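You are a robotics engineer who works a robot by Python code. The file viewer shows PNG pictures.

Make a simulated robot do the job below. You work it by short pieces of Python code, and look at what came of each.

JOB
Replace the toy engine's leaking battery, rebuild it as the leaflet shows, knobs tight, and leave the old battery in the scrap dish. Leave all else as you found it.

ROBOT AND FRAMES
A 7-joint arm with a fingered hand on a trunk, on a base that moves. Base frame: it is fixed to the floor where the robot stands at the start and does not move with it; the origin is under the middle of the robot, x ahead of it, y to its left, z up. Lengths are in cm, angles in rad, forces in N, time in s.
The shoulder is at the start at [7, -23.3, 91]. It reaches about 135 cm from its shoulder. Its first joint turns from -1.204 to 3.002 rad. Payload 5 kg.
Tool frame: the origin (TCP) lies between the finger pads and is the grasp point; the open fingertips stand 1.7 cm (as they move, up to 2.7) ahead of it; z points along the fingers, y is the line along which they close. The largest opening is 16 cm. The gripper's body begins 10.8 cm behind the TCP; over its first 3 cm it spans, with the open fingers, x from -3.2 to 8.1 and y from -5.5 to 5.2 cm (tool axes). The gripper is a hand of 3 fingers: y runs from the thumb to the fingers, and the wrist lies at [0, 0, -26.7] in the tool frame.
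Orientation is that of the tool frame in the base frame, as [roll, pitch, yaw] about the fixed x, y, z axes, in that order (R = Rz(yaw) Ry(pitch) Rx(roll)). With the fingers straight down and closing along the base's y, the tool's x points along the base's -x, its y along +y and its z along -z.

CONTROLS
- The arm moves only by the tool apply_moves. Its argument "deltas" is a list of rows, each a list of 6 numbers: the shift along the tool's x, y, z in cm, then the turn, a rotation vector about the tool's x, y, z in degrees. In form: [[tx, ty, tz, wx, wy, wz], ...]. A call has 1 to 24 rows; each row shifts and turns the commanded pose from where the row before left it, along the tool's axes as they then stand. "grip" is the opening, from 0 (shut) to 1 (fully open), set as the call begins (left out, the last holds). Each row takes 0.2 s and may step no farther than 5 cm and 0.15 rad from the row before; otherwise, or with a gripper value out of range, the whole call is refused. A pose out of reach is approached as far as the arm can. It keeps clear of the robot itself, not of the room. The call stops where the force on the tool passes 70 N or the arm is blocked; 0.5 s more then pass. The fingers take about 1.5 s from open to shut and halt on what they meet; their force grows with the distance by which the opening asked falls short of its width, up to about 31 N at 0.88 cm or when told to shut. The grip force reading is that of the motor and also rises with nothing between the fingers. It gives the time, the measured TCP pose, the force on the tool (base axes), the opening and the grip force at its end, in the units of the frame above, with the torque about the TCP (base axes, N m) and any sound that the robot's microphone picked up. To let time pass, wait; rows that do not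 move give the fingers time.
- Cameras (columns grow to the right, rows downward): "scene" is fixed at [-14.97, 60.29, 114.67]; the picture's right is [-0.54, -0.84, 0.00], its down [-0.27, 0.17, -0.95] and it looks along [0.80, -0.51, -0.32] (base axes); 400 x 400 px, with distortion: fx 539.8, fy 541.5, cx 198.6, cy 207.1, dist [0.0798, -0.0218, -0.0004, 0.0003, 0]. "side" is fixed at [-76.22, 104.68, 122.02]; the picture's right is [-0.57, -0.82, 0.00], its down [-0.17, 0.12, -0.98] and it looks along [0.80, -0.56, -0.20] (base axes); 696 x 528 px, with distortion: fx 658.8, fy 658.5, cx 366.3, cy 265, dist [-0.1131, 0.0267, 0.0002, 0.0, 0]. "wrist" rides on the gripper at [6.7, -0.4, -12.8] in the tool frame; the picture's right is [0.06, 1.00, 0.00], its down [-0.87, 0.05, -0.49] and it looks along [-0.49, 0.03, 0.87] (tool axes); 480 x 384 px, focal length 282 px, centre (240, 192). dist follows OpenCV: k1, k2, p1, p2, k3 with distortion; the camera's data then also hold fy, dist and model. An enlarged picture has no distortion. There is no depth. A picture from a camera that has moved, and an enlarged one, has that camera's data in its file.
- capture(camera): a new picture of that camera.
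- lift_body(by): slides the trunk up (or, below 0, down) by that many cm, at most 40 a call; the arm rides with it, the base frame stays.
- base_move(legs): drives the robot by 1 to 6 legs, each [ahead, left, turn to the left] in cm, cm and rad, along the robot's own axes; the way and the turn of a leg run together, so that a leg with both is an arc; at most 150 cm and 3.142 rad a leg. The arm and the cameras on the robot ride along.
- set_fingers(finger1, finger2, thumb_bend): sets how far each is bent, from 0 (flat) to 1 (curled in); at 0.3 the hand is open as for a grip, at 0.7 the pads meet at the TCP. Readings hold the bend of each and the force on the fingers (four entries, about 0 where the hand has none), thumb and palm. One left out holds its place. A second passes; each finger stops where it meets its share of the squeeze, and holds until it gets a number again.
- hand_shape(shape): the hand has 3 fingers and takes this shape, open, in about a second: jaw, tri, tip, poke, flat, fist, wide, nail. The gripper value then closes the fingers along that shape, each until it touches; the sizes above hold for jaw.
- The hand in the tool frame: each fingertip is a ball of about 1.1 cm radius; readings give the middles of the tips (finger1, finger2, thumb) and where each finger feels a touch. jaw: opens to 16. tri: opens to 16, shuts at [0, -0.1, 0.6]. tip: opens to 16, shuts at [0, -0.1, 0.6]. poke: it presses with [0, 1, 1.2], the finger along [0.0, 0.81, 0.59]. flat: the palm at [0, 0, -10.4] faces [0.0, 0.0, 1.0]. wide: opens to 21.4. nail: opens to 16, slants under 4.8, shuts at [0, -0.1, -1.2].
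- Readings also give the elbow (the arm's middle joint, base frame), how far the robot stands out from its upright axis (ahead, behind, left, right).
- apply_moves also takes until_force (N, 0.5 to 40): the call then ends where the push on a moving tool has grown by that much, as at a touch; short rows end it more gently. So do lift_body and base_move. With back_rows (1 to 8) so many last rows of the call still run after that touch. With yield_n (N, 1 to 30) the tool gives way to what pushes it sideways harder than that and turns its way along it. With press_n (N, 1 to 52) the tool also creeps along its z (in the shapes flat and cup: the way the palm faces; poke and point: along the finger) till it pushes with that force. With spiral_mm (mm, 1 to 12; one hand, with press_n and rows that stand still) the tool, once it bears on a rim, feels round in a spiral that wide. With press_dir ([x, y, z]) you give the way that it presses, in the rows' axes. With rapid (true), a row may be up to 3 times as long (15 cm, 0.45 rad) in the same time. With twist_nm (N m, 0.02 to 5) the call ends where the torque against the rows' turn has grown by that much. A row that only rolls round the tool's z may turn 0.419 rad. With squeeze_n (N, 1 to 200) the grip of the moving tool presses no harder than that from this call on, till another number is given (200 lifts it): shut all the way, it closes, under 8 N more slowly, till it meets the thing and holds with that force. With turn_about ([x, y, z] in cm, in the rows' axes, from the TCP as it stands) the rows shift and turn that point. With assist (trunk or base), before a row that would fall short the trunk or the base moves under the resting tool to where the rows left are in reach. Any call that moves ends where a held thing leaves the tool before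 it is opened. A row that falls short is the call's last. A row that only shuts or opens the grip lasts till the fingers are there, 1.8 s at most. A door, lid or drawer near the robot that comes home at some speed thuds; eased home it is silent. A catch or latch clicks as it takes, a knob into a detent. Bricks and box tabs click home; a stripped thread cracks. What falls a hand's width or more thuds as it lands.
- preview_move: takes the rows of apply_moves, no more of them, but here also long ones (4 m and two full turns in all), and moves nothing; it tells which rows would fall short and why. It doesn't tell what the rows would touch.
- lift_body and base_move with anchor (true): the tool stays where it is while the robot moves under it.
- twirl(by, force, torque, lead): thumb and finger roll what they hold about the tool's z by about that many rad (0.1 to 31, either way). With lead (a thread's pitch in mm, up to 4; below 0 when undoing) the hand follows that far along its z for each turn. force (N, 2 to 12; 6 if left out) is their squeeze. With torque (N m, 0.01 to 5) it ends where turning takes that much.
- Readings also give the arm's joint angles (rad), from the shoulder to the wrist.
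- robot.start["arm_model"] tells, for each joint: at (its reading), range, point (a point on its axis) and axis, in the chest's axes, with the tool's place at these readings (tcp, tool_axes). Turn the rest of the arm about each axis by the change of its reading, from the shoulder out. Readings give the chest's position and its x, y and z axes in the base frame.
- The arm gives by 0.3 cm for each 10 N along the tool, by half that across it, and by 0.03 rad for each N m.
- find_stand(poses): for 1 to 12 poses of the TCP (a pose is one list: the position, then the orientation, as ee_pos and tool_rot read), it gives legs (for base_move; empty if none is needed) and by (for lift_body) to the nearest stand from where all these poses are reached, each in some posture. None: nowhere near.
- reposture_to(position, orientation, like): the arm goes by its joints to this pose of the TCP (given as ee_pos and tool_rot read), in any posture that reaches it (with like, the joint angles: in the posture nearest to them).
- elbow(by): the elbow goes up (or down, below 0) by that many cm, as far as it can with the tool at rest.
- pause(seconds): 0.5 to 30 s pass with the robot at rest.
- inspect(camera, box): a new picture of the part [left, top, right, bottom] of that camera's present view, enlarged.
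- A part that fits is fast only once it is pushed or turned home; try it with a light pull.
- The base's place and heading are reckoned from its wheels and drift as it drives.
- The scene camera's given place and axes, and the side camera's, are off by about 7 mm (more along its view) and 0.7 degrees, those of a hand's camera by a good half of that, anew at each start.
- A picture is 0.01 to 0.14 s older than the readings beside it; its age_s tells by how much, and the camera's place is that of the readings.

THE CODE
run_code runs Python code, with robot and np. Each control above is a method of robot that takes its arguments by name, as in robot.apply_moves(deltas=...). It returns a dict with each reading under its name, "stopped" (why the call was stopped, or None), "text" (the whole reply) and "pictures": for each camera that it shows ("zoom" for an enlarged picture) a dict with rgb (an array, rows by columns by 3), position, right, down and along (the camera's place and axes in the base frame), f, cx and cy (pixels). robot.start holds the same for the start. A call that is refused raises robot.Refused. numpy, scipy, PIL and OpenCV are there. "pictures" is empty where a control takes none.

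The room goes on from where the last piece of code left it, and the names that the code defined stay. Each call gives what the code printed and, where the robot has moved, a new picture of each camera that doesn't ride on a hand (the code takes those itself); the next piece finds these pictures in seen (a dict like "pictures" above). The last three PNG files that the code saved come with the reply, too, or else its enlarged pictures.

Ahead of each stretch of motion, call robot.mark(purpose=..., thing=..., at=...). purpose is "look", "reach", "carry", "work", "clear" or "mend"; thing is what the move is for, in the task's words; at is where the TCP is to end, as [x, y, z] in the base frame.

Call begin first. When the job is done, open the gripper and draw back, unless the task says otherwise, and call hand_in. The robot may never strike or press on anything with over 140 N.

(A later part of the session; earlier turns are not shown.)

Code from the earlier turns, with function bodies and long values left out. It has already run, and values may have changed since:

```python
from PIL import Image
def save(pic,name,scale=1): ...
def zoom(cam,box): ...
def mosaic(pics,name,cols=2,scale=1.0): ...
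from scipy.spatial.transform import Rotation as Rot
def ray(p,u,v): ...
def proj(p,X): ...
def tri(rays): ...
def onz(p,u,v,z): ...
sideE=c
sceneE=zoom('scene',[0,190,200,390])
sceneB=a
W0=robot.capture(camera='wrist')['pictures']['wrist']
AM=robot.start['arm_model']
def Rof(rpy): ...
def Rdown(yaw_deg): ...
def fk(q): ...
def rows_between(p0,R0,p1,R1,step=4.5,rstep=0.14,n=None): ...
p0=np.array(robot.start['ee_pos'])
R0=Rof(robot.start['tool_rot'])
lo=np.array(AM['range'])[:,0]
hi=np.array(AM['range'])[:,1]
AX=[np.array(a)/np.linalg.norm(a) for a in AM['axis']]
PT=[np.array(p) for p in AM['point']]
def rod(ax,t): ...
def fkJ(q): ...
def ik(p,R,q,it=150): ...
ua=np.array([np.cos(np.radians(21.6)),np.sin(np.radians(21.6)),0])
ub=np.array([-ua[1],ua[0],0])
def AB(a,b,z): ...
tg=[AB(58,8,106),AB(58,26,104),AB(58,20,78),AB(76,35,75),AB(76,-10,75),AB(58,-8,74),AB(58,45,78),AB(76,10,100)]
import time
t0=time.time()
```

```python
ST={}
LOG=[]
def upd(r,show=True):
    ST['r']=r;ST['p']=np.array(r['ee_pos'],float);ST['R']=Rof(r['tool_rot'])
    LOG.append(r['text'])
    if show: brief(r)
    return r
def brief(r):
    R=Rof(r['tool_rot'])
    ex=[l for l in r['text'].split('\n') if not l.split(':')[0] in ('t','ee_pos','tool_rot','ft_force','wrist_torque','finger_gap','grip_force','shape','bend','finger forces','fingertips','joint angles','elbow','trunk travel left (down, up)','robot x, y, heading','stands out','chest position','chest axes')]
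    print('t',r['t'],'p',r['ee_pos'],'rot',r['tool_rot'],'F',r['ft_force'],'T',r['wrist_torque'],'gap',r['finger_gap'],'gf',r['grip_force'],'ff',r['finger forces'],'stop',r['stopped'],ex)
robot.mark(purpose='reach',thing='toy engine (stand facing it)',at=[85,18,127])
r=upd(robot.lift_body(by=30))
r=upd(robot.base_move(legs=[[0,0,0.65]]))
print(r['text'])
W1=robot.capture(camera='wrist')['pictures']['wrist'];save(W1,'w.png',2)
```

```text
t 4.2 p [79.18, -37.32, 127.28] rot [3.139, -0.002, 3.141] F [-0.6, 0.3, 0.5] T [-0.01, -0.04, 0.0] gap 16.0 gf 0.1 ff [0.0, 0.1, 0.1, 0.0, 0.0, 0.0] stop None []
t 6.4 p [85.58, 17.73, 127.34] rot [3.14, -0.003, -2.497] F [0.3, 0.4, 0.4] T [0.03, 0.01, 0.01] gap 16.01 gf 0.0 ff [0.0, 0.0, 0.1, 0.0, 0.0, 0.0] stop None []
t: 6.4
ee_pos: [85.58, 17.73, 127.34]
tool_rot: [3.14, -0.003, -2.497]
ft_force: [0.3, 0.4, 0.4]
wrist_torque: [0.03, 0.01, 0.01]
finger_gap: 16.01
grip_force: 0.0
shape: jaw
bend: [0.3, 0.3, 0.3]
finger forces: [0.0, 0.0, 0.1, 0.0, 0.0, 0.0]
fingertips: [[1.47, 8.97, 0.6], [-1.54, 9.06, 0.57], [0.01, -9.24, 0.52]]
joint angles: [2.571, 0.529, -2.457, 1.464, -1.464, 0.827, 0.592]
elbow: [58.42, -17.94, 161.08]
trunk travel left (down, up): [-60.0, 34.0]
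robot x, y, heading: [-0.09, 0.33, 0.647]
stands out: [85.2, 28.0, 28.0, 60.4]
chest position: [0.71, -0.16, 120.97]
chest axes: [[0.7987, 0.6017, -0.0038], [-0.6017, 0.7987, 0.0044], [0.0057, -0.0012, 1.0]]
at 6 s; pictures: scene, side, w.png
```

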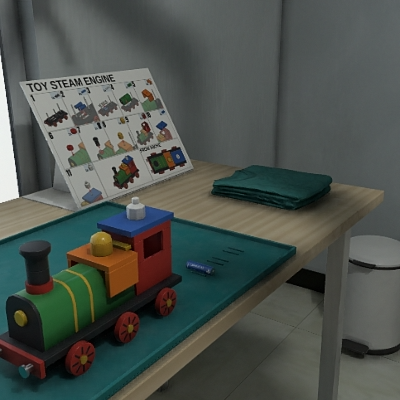

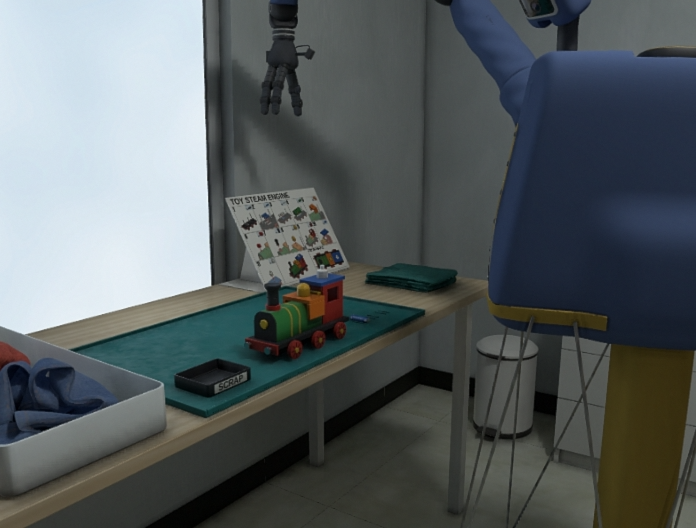

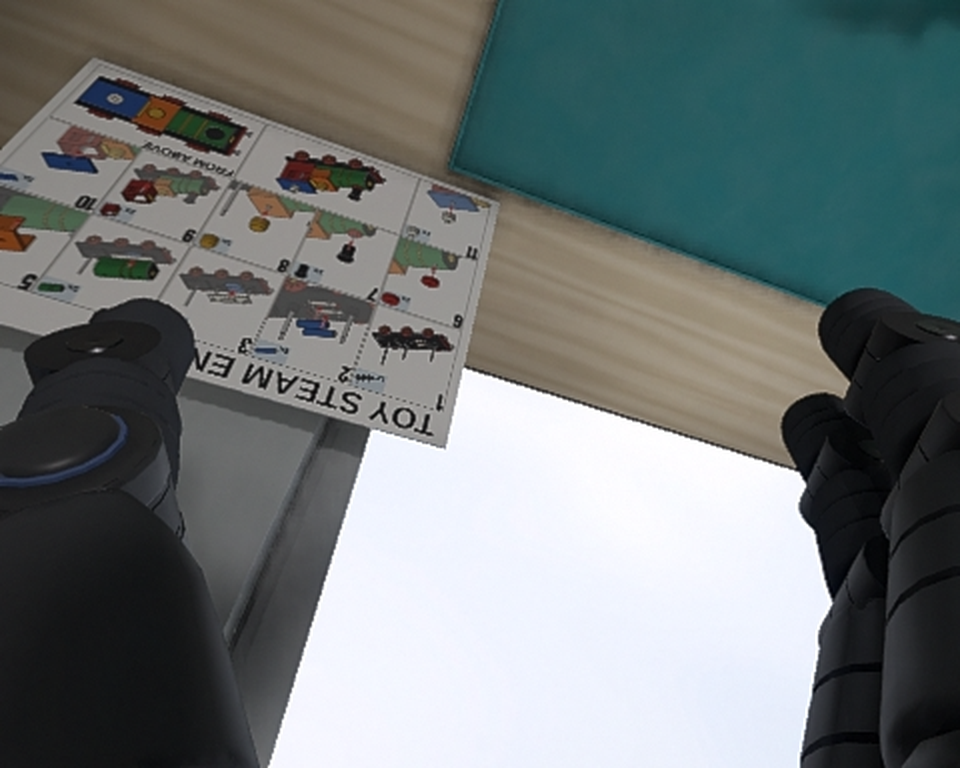

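```python
lz=zoom('wrist',[110,125,200,197]);Image.fromarray(lz['rgb']).rotate(180).resize((960,768),Image.LANCZOS).save('l1.png')
def path_rows(wps,R1=None,p0=None,R0=None,step=4.5,rstep=0.14,smooth=0.0):
    """rows along a polyline (corners rounded by 'smooth' cm), turning evenly on the way"""
    p0=ST['p'] if p0 is None else p0;R0=ST['R'] if R0 is None else R0
    R1=R0 if R1 is None else R1
    P=[np.array(p0,float)]+[np.array(w,float) for w in wps]
    if smooth>0 and len(P)>2:
        Q=[P[0]]
        for i in range(1,len(P)-1):
            d0=P[i-1]-P[i];d1=P[i+1]-P[i]
            s=min(smooth,np.linalg.norm(d0)*(0.98 if i==1 else 0.49),np.linalg.norm(d1)*(0.98 if i==len(P)-2 else 0.49))
            A=P[i]+d0/np.linalg.norm(d0)*s;B=P[i]+d1/np.linalg.norm(d1)*s
            for t in np.linspace(0,1,7):Q.append((1-t)**2*A+2*t*(1-t)*P[i]+t*t*B)
        Q.append(P[-1]);P=Q
    P=np.array(P);s=np.r_[0,np.cumsum(np.linalg.norm(np.diff(P,axis=0),axis=1))]
    rv=Rot.from_matrix(R0.T@R1).as_rotvec()
    n=max(1,int(np.ceil(max(s[-1]/step,np.linalg.norm(rv)/rstep)-1e-9)))
    ss=np.linspace(0,s[-1],n+1)
    X=np.stack([np.interp(ss,s,P[:,k]) for k in range(3)],1)
    rows=[];R=R0
    for i in range(n):
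        rows.append([float(v) for v in list(R.T@(X[i+1]-X[i]))+list(np.degrees(rv/n))])
        R=R@Rot.from_rotvec(rv/n).as_matrix()
    return rows
def go(wps,R1=None,step=4.5,smooth=0.0,show=True,tail=0,**kw):
    if np.ndim(wps[0])==0:wps=[wps]
    rows=path_rows(wps,R1,step=step,smooth=smooth)+[[0]*6]*tail
    return upd(robot.apply_moves(deltas=rows,**kw),show)
PICS={}
def wp(name,scale=2):
    p=robot.capture(camera='wrist')['pictures']['wrist'];p['tp']=ST['p'].copy();p['tR']=ST['R'].copy();PICS[name]=p
    if scale: save(p,name+'.png',scale)
    return p
robot.mark(purpose='reach',thing='whistle knob',at=[58,20,113])
go([58,20,113],Rdown(280))
wp('w2');print(ST['r']['joint angles'])
```

```text
t 9.2 p [58.07, 20.09, 113.09] rot [-3.14, 0.002, -1.396] F [0.1, 0.0, 0.5] T [-0.01, 0.02, 0.02] gap 16.01 gf 0.2 ff [0.0, 0.1, 0.0, 0.1, 0.0, 0.0] stop None ["joints allow a turn about the tool's z of: [2.618, -3.316]"]
[2.541, 0.651, -2.159, 2.196, -1.19, 0.628, 0.34]
at 9 s; pictures: scene, side, l1.png, w2.png
```

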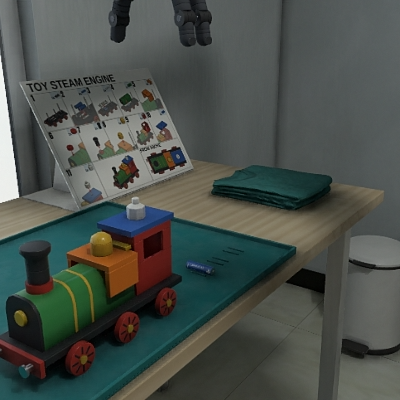

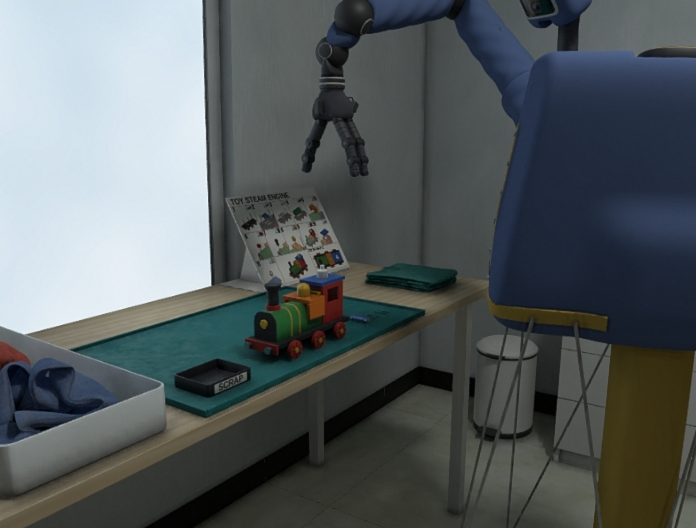

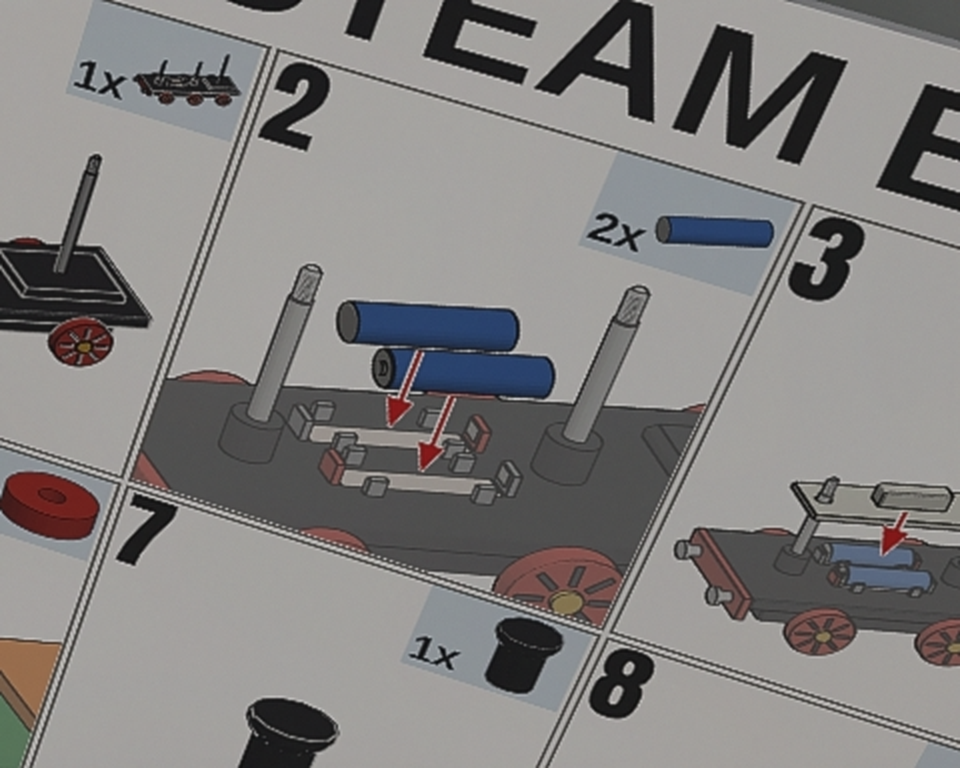

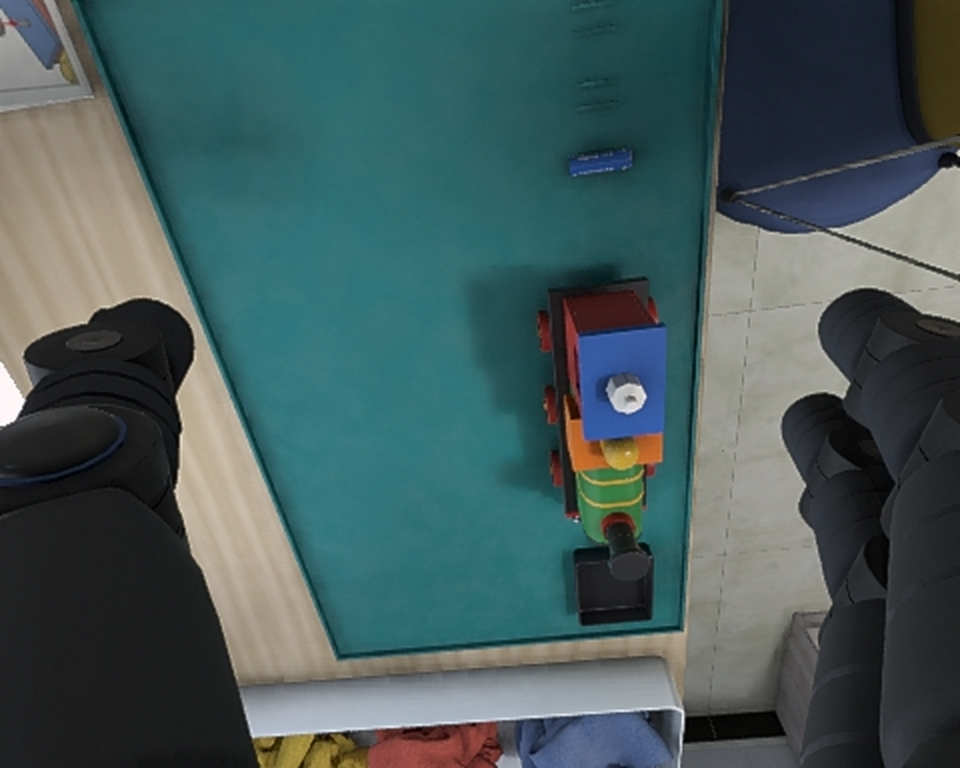

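```python
from PIL import ImageDraw
def zp(name,cam,box,scale=2,sv=True):
    p=zoom(cam,box);p['tp']=ST['p'].copy();p['tR']=ST['R'].copy();p['cam']=cam;PICS[name]=p;p['scale']=scale
    if sv: save(p,name+'.png',scale)
    return p
zp('z2a','wrist',[255,130,365,218]);zp('z2b','wrist',[250,205,380,309]);zp('z2c','wrist',[255,25,345,97])
print({k:v for k,v in PICS['z2a'].items() if k!='rgb'})
```

```text
{'position': array([ 59.46,  13.75, 125.8 ]), 'right': array([-0.97, -0.23, -0.  ]), 'down': array([-0.2 ,  0.85,  0.49]), 'along': array([-0.11,  0.48, -0.87]), 'f': 1229.7, 'cx': -65.5, 'cy': 270.5, 'age_s': 0.046, 'tp': array([ 58.07,  20.09, 113.09]), 'tR': array([[ 0.17, -0.98,  0.  ],
       [-0.98, -0.17,  0.  ],
       [-0.  , -0.  , -1.  ]]), 'cam': 'wrist', 'scale': 2}
at 9 s; pictures: z2a.png, z2b.png, z2c.png
```

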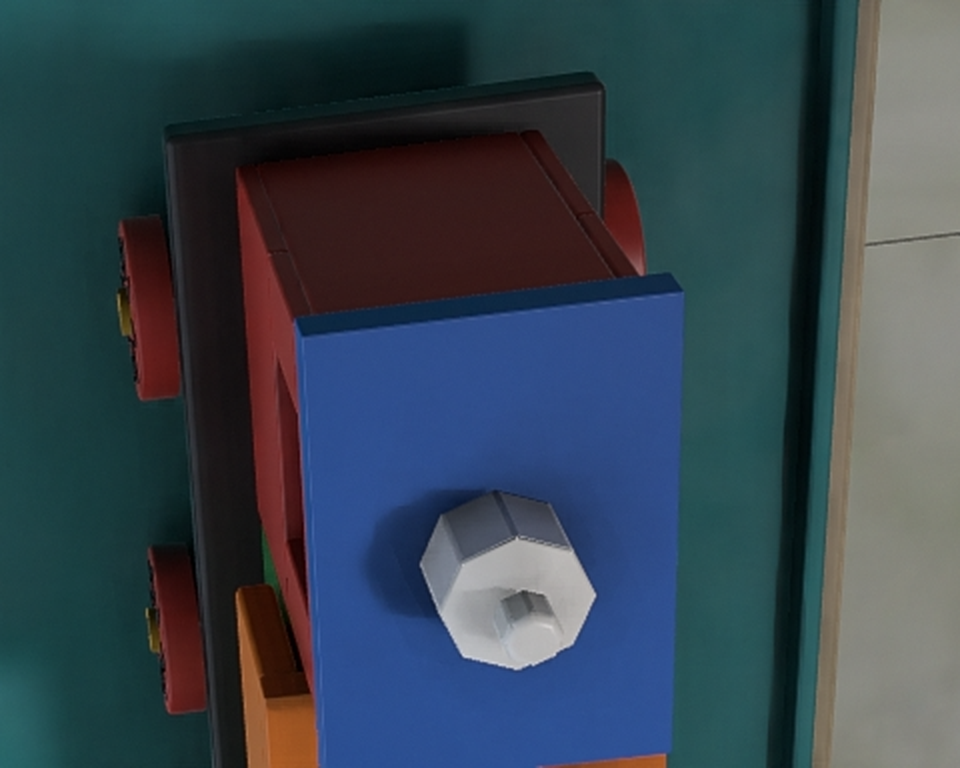

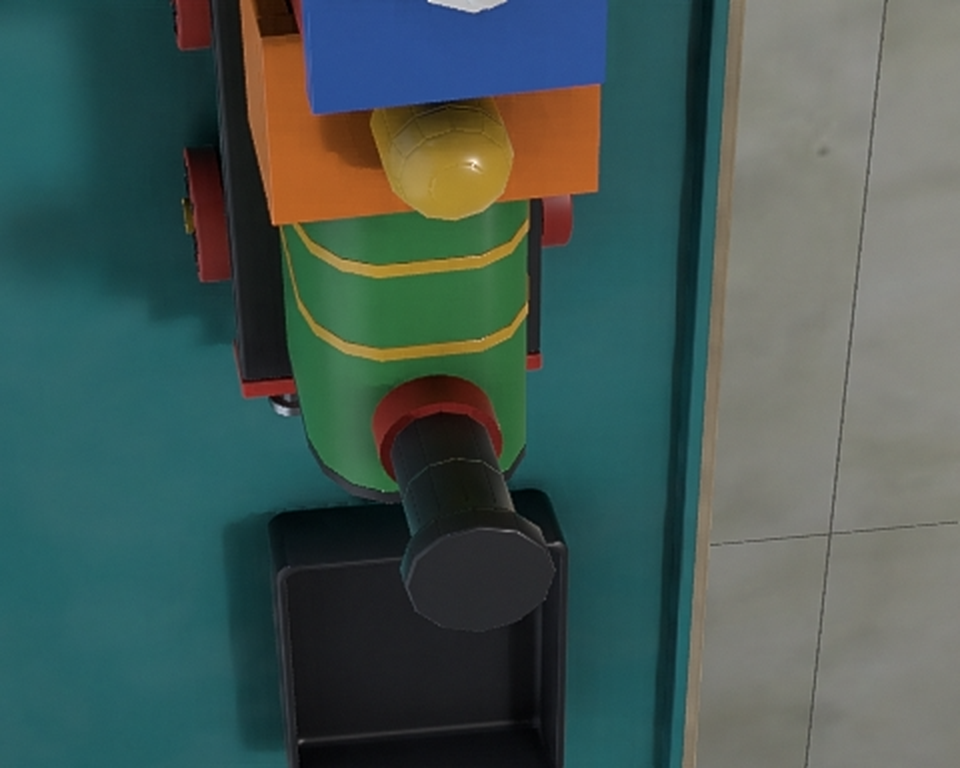

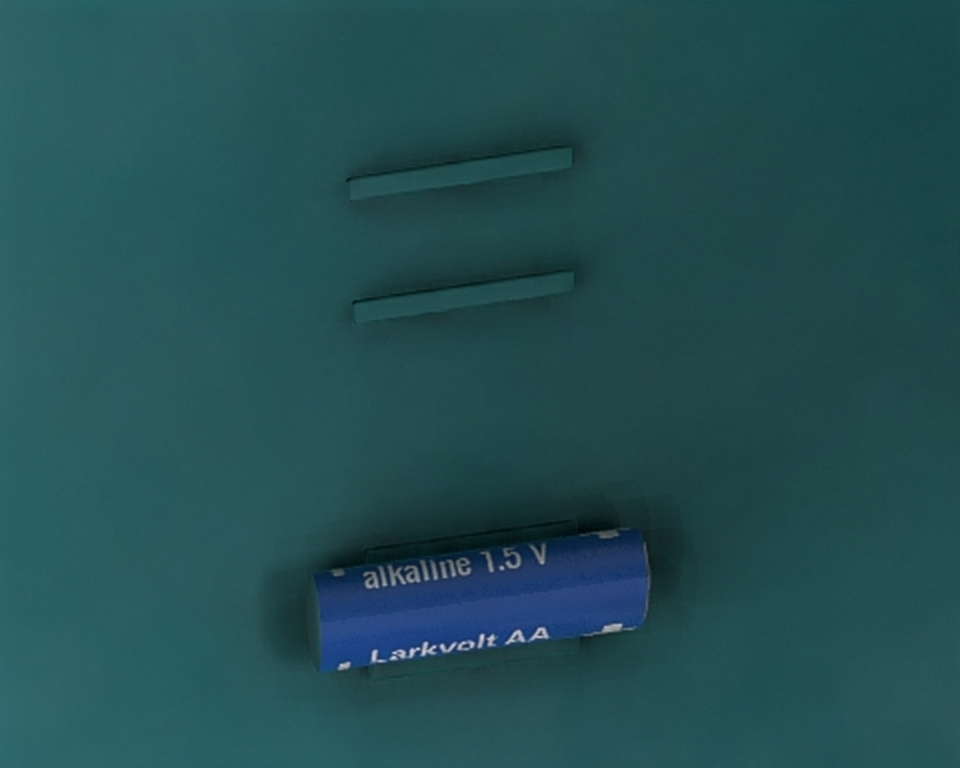

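```python
sceneE['scale']=2.5;PICS['sE']=sceneE;sideE['scale']=1.5;PICS['dE']=sideE;sceneB['scale']=1.3;PICS['sB']=sceneB
def rr(name,u,v):
    p=PICS[name];s=p.get('scale',2)
    return ray(p,(u+0.5)/s-0.5,(v+0.5)/s-0.5)
def oz(name,u,v,z):
    o,d=rr(name,u,v);return o+d*(z-o[2])/d[2]
def ab(X):X=np.array(X);return np.array([X@ua,X@ub,X[2]])
OBS={'wh_top':[('z2a',534,637),('sE',674,40)],
'roof_rear_near':[('z2a',683,292),('sE',866,115)],
'roof_front_near':[('z2b',605,82),('sE',651,213)],
'roof_front_far':[('z2b',314,113),('sE',482,166)],
'tank_front_near':[('z2b',598,190),('sE',540,389)],
'tank_front_far':[('z2b',275,224),('sE',330,317)],
'chim_top':[('z2b',480,578),('sE',172,281)],
'deck_rear_near':[('z2a',603,87),('sE',908,430)],
'bat_plus':[('z2c',650,576),('sB',250,301)]}
for k,o in OBS.items():
    X,e=tri([rr(*t) for t in o]);print(k,X,ab(X),np.round(e,2))
```

```text
wh_top [44.92 31.21 93.27] [53.25 12.48 93.27] [0.33 0.33]
roof_rear_near [43.83 26.15 90.65] [50.38  8.18 90.65] [0.39 0.39]
roof_front_near [40.55 34.16 90.63] [50.28 16.83 90.63] [0.26 0.26]
roof_front_far [46.   36.3  90.54] [56.13 16.81 90.54] [0.19 0.19]
tank_front_near [38.12 38.35 88.04] [49.56 21.63 88.04] [0.17 0.17]
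tank_front_far [44.85 40.98 87.96] [56.78 21.59 87.96] [0.1 0.1]
chim_top [38.83 46.3  92.3 ] [53.14 28.75 92.3 ] [0.01 0.01]
deck_rear_near [42.87 25.62 81.73] [49.29  8.04 81.73] [0.32 0.32]
bat_plus [46.77 17.5  78.71] [49.93 -0.94 78.71] [0.44 0.44]
at 9 s; pictures: none, as the robot has not moved
```

```python
robot.mark(purpose='reach',thing='whistle knob',at=[45,31,102])
upd(robot.hand_shape(shape='tip'))
YAW=291.6
go([45,31,102],Rdown(YAW),grip=0.35)
print(ST['r']['fingertips'],ST['r']['joint angles'])
wp('w3')
zp('s3','scene',[60,100,220,260])
```

```text
t 10.1 p [58.1, 20.08, 113.09] rot [-3.14, 0.002, -1.398] F [-1.0, -0.1, -0.7] T [-0.02, 0.0, -0.02] gap 16.01 gf 0.0 ff [0.0, 0.0, 0.0, 0.0, 0.1, 0.0] stop None []
t 11.6 p [44.84, 30.69, 101.99] rot [-3.14, -0.004, -1.197] F [-0.7, -0.5, -0.4] T [0.02, 0.02, 0.0] gap 7.63 gf 0.2 ff [0.1, 0.0, 0.1, 0.0, 0.0, 0.0] stop None ["joints allow a turn about the tool's z of: [2.443, -3.491]"]
[[1.53, 4.21, 0.61], [-1.57, 4.15, 0.6], [0.09, -5.57, 0.57]] [2.323, 0.379, -2.033, 2.262, -1.019, 0.436, 0.541]
at 12 s; pictures: scene, side, w3.png, s3.png
```

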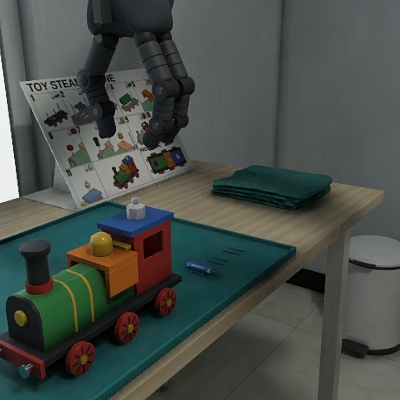

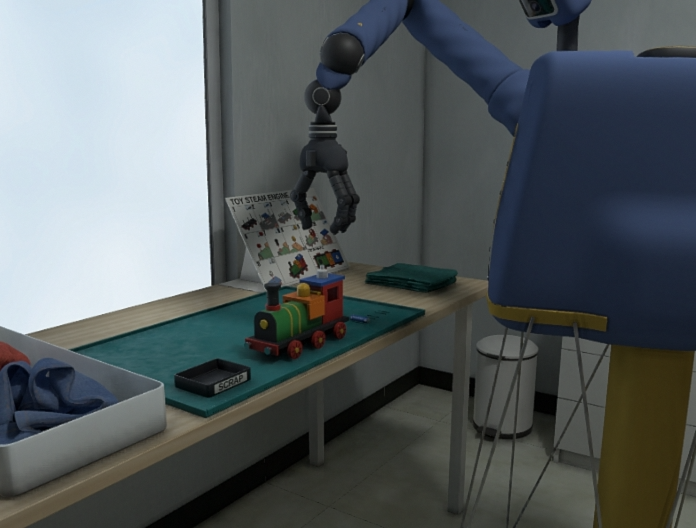

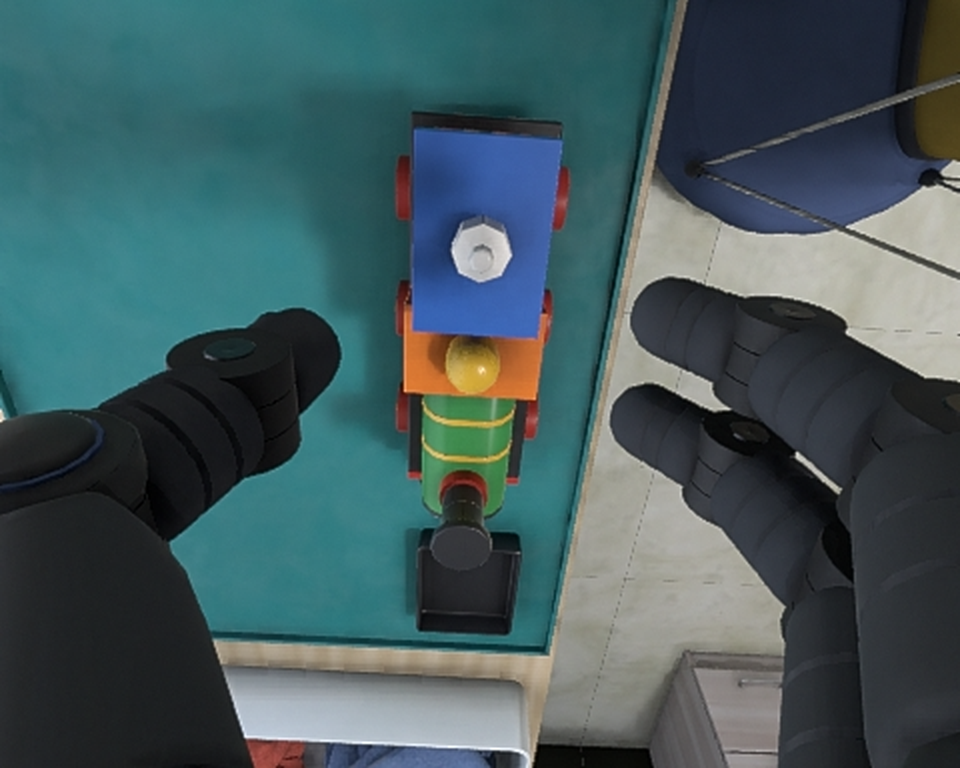

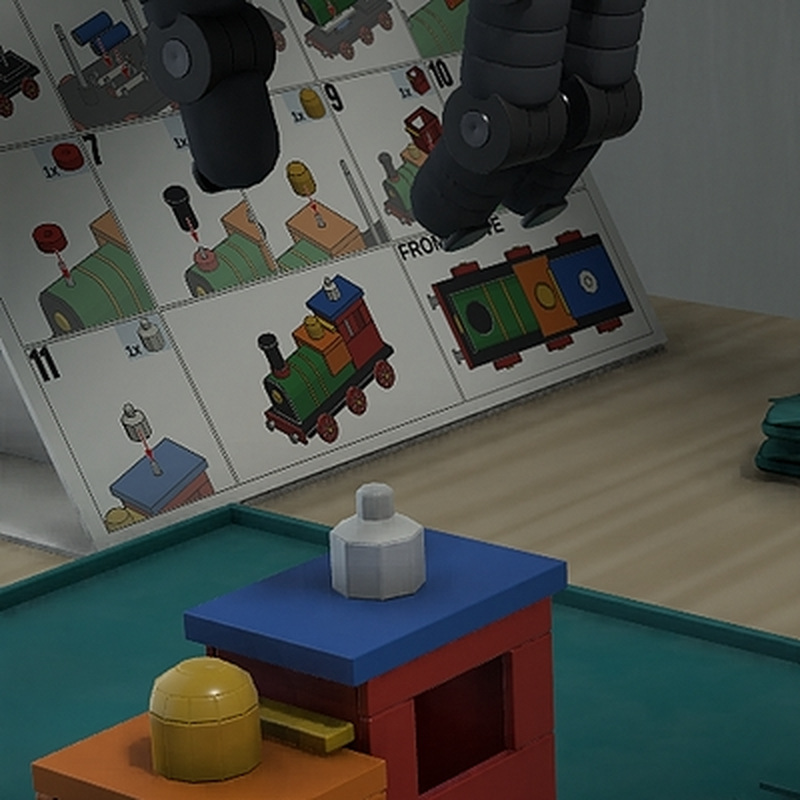

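```python
r=robot.capture(camera='wrist');print(r['text']);print(r.keys())
zp('z3a','wrist',[165,50,315,170]);zp('z3b','wrist',[160,160,320,288]);zp('z3c','wrist',[120,110,380,318])
```

```text
taken
dict_keys(['stopped', 'text', 'taken', 'pictures'])
at 12 s; pictures: z3a.png, z3b.png, z3c.png
```

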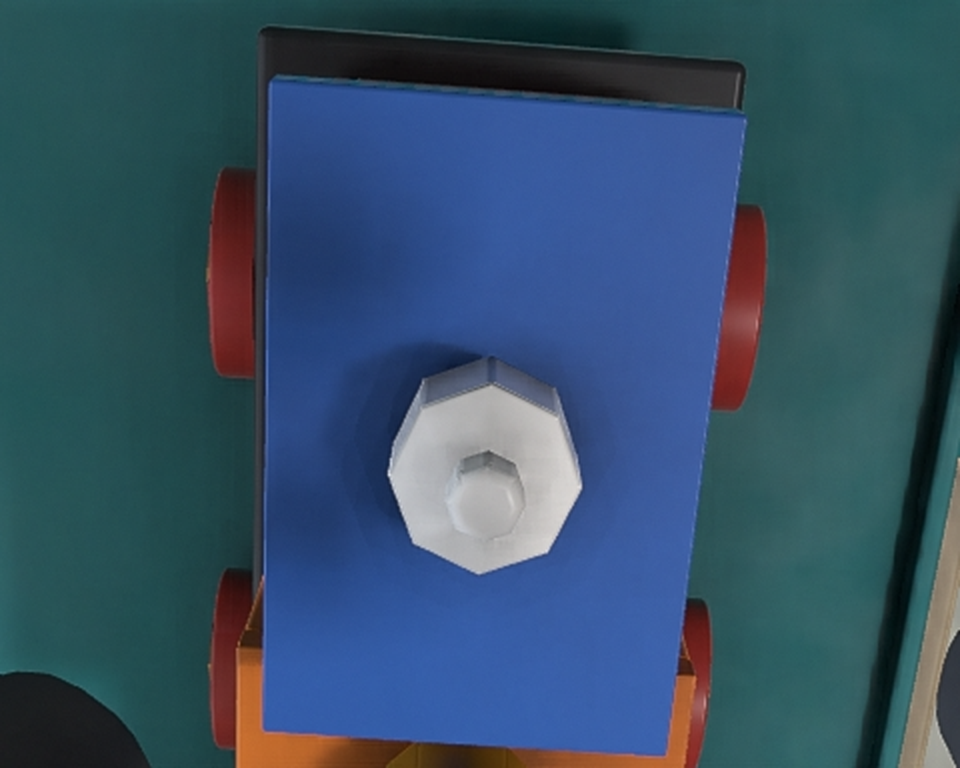

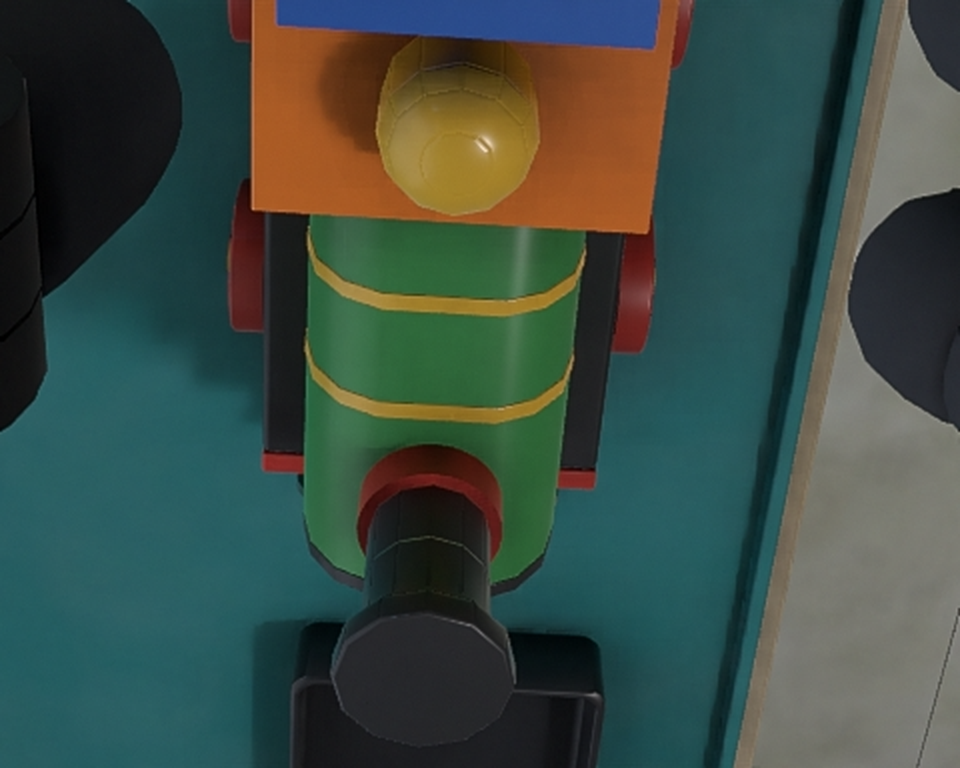

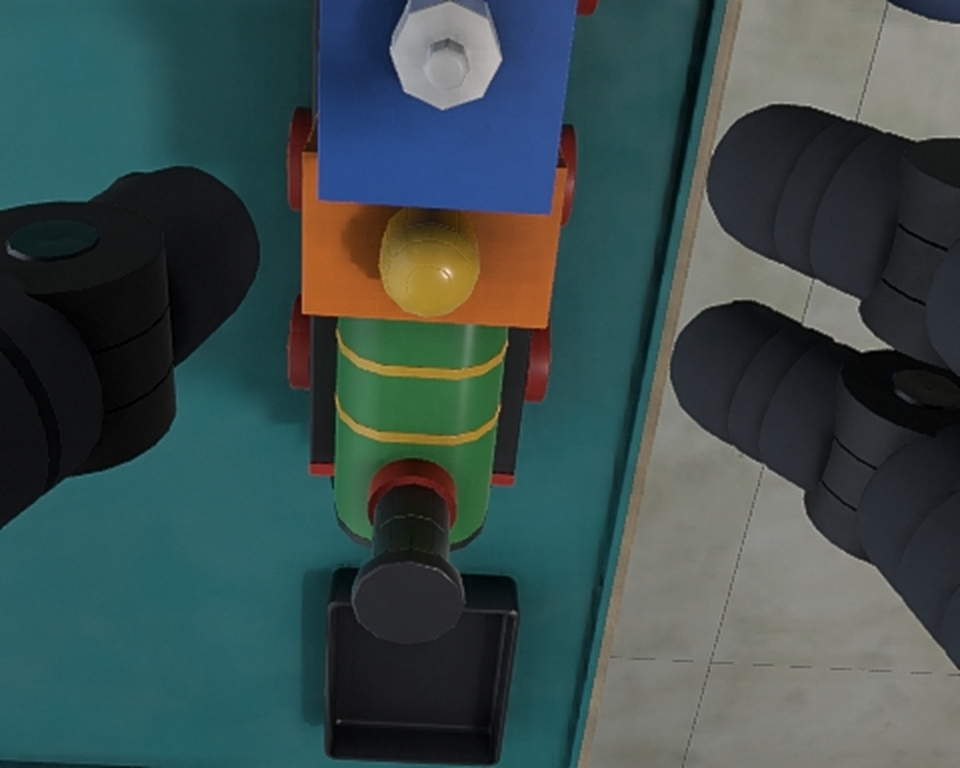

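```python
def sphere_outline(p,C,r,n=60):
    o=np.array(p['position']);d=C-o;L=np.linalg.norm(d);d/=L
    e1=np.cross(d,[0.3,0.2,1]);e1/=np.linalg.norm(e1);e2=np.cross(d,e1)
    rc=r*np.sqrt(1-(r/L)**2);c=C-d*r*r/L
    t=np.linspace(0,2*np.pi,n);return c+rc*(np.outer(np.cos(t),e1)+np.outer(np.sin(t),e2))
def overlay(p,curves,name,scale=2,col=(255,255,0),gain=1.0):
    im=Image.fromarray(np.clip(np.asarray(p['rgb'])*gain,0,255).astype(np.uint8));im=im.resize((int(im.width*scale),int(im.height*scale)),Image.LANCZOS)
    d=ImageDraw.Draw(im)
    for c in curves:
        q=(proj(p,c)+0.5)*scale-0.5
        if len(q)==1: x,y=q[0];d.line([x-5,y,x+5,y],fill=col);d.line([x,y-5,x,y+5],fill=col)
        else: d.line([tuple(v) for v in q],fill=col)
    im.save(name)
tips=[ST['p']+ST['R']@np.array(t) for t in ST['r']['fingertips']]
PICS['w3']['tips']=tips
overlay(PICS['z3c'],[sphere_outline(PICS['z3c'],t,1.1) for t in tips],'o1.png',2,gain=1.6)
overlay(PICS['s3'],[sphere_outline(PICS['s3'],t,1.1) for t in tips],'o2.png',2,gain=1.6)
zp('d3','side',[285,190,385,300],scale=1.5,sv=False)
overlay(PICS['d3'],[sphere_outline(PICS['d3'],t,1.1) for t in tips],'o3.png',1.5,gain=1.6)
```

```text
at 12 s; pictures: o1.png, o2.png, o3.png
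```

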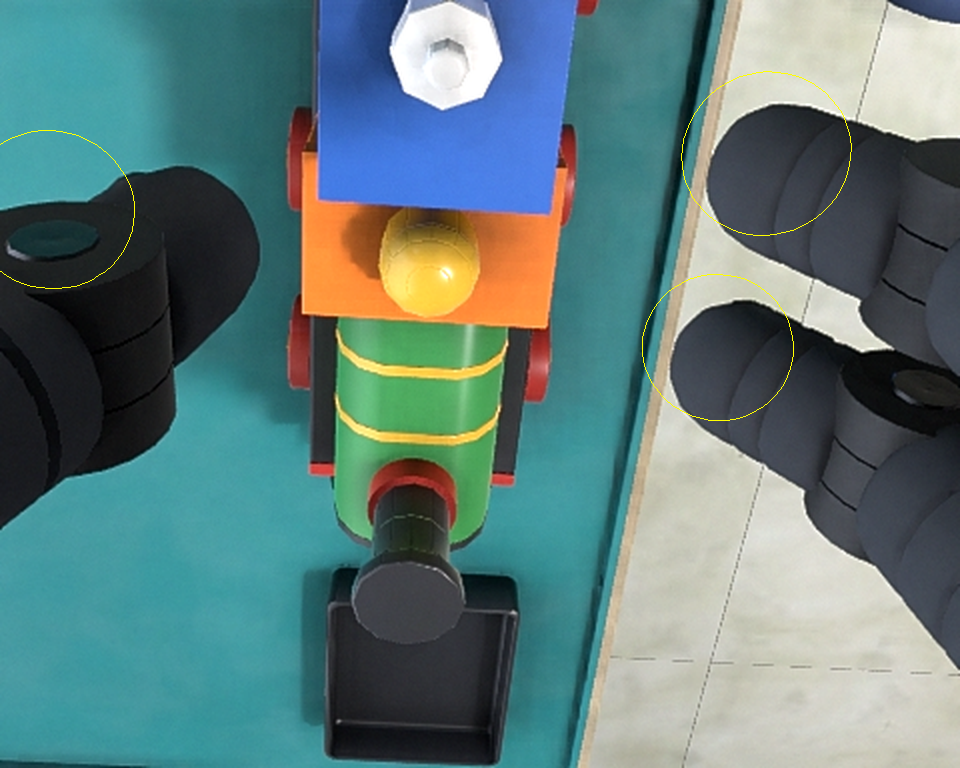

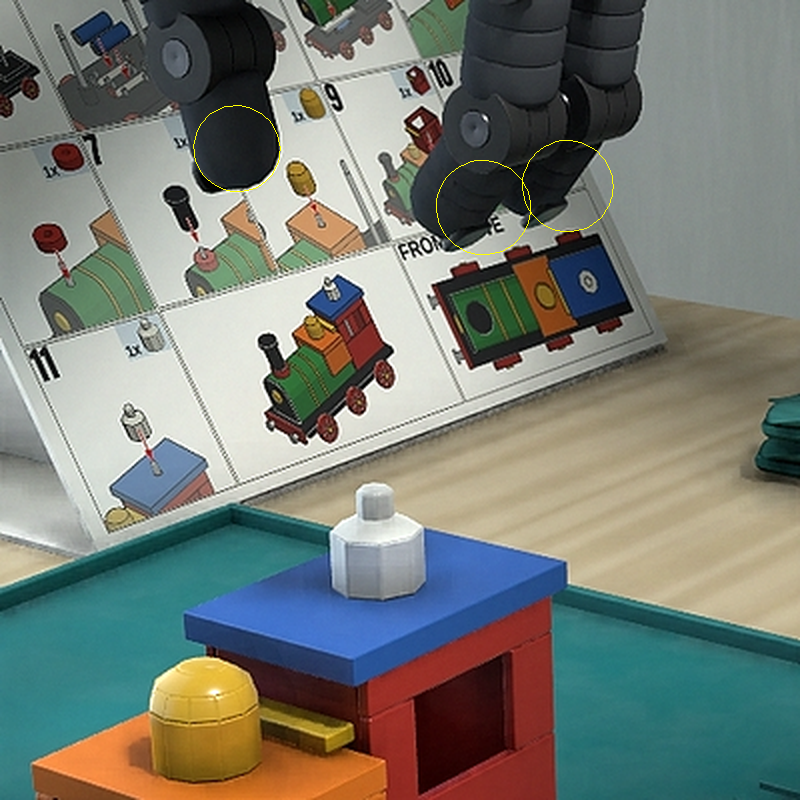

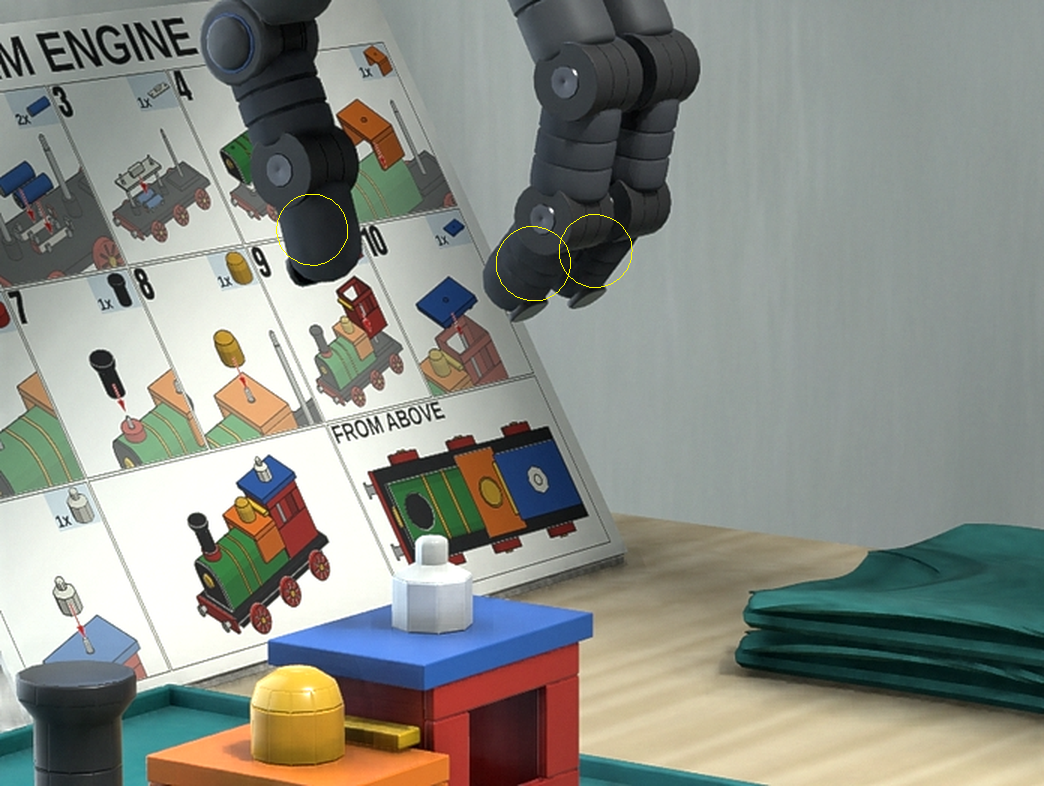

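```python
r=upd(robot.pause(seconds=0.5));print(r['fingertips'])
def camR(p):return np.array([p['right'],p['down'],p['along']]).T
for nm,p,tp,tR in [('W0',W0,np.array(robot.start['ee_pos']),Rof(robot.start['tool_rot'])),('w2',PICS['w2'],PICS['w2']['tp'],PICS['w2']['tR']),('w3',PICS['z3a'],ST['p'],ST['R'])]:
    print(nm,np.round(tR.T@(p['position']-tp),3).tolist(),np.round(tR.T@camR(p),4).T.tolist())
for k in ('z3a','z3b','z3c','s3','d3','w3'):PICS[k]['tp']=ST['p'].copy();PICS[k]['tR']=ST['R'].copy()
tips3=[ST['p']+ST['R']@np.array(t) for t in ST['r']['fingertips']]
zp('z3d','wrist',[285,125,405,245],sv=False);zp('z3e','wrist',[90,140,190,220],sv=False)
overlay(PICS['z3d'],[sphere_outline(PICS['z3d'],t,1.1) for t in tips3],'o1.png',2,gain=1.6)
overlay(PICS['z3e'],[sphere_outline(PICS['z3e'],t,1.1) for t in tips3],'o2.png',2,gain=1.6)
overlay(PICS['s3'],[sphere_outline(PICS['s3'],t,1.1) for t in tips3],'o3.png',2,gain=1.6)
```

```text
t 12.5 p [44.88, 30.87, 101.93] rot [-3.14, -0.004, -1.196] F [-0.3, 0.3, -0.3] T [-0.02, 0.03, 0.0] gap 5.37 gf 0.0 ff [0.1, 0.0, 0.1, 0.0, 0.0, 0.0] stop None ['mean force: [-0.07, -0.38, -0.02]']
[[1.46, 3.76, 0.57], [-1.48, 3.74, 0.56], [-0.02, -3.92, 0.48]]
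W0 [6.6, -0.356, -12.81] [[0.0612, 0.9982, -0.0005], [-0.8697, 0.053, -0.4909], [-0.49, 0.0305, 0.8712]]
w2 [6.46, -0.287, -12.723] [[0.0612, 0.998, 0.0003], [-0.8696, 0.0534, -0.4908], [-0.4899, 0.0298, 0.8712]]
w3 [6.619, -0.381, -12.803] [[0.0626, 0.998, 0.0003], [-0.8686, 0.0545, -0.4926], [-0.4917, 0.0306, 0.8703]]
at 12 s; pictures: scene, side, o1.png, o2.png, o3.png
```

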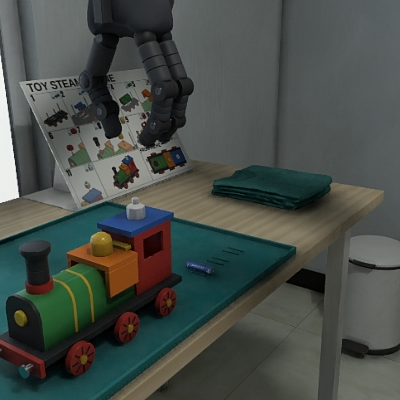

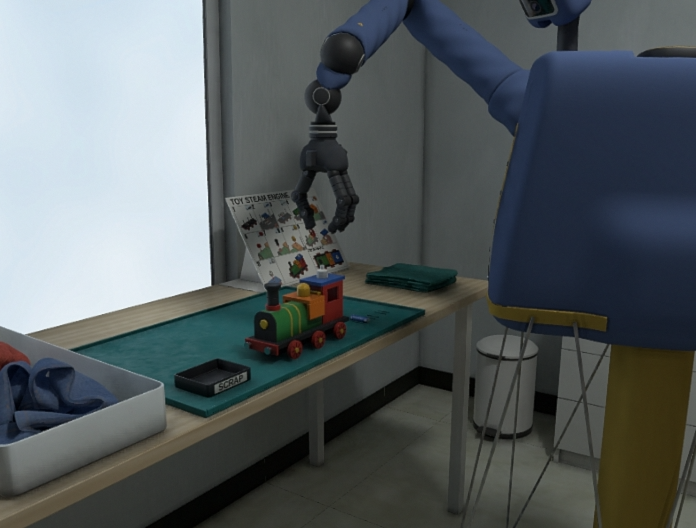

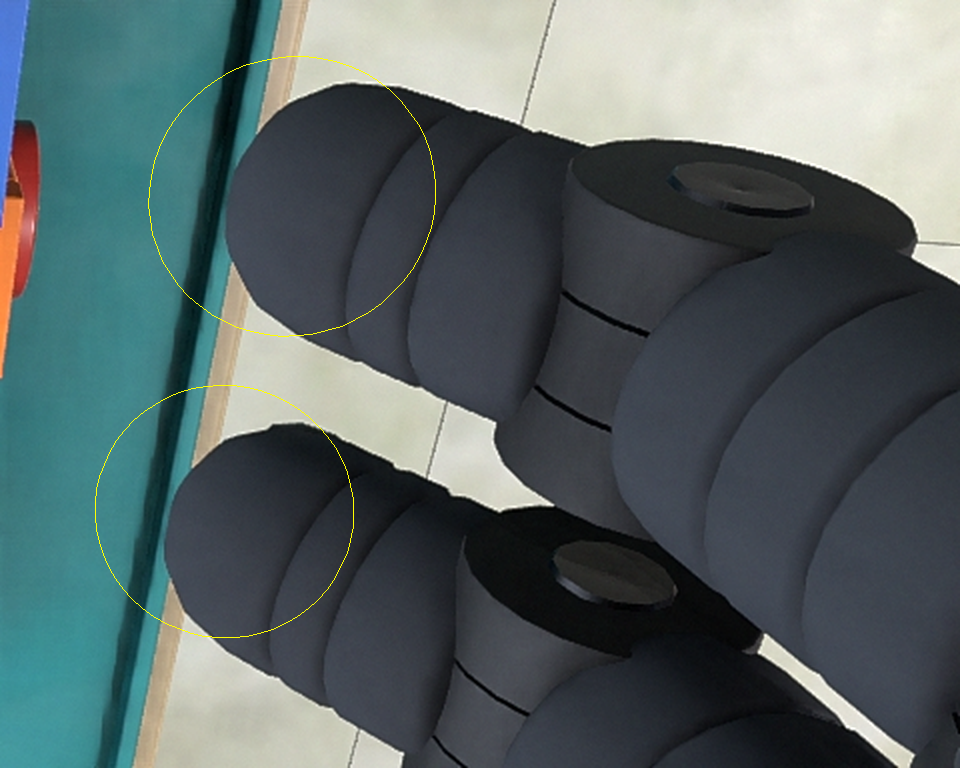

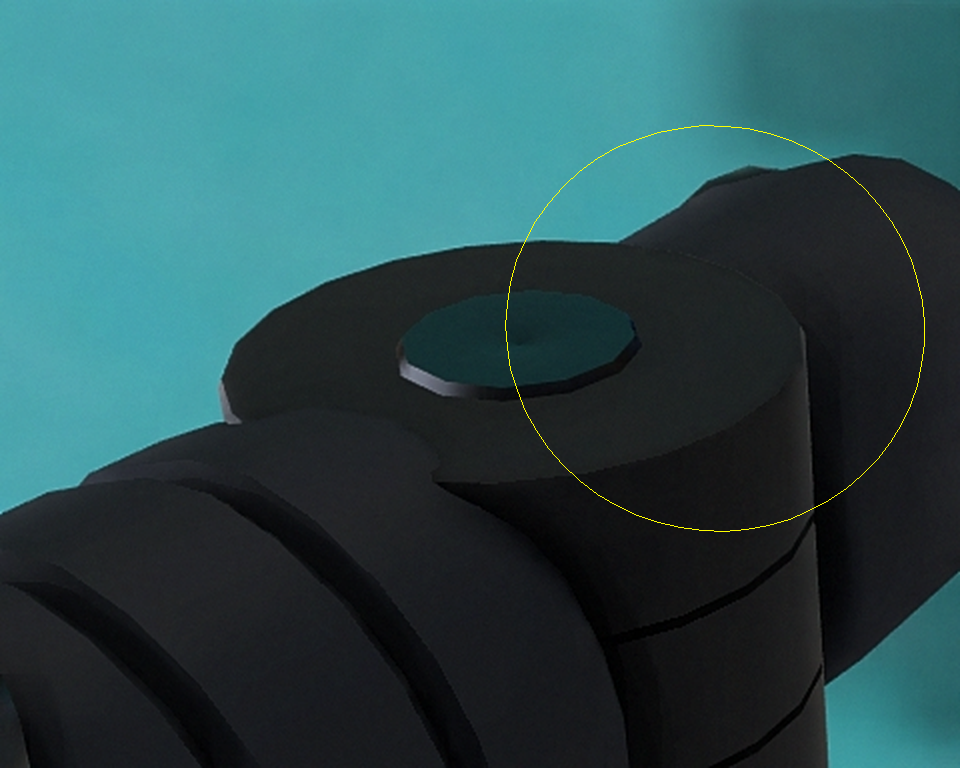

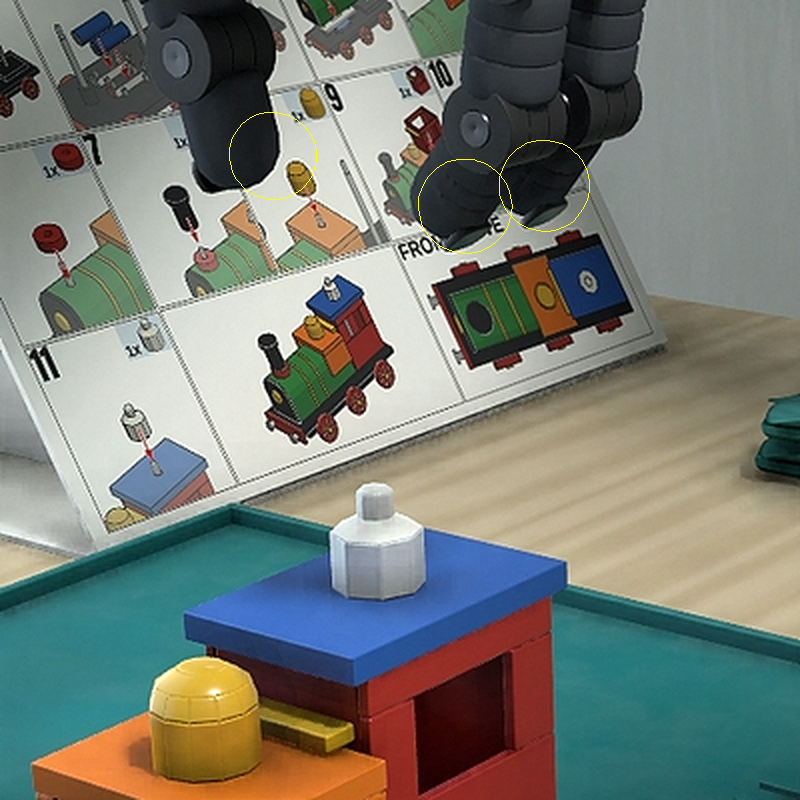

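```python
zp('z3a','wrist',[165,50,315,170],sv=False);zp('z3b','wrist',[160,160,320,288],sv=False)
zp('z3e','wrist',[120,130,240,226],sv=False)
overlay(PICS['z3e'],[sphere_outline(PICS['z3e'],t,1.1) for t in tips3],'o1.png',2,gain=1.6)
zp('s3','scene',[85,85,195,195],sv=False)
overlay(PICS['s3'],[sphere_outline(PICS['s3'],t,1.1) for t in tips3],'o2.png',2,gain=1.8)
save(PICS['z3a'],'z3a.png',2)
```

```text
at 12 s; pictures: o1.png, o2.png, z3a.png
```

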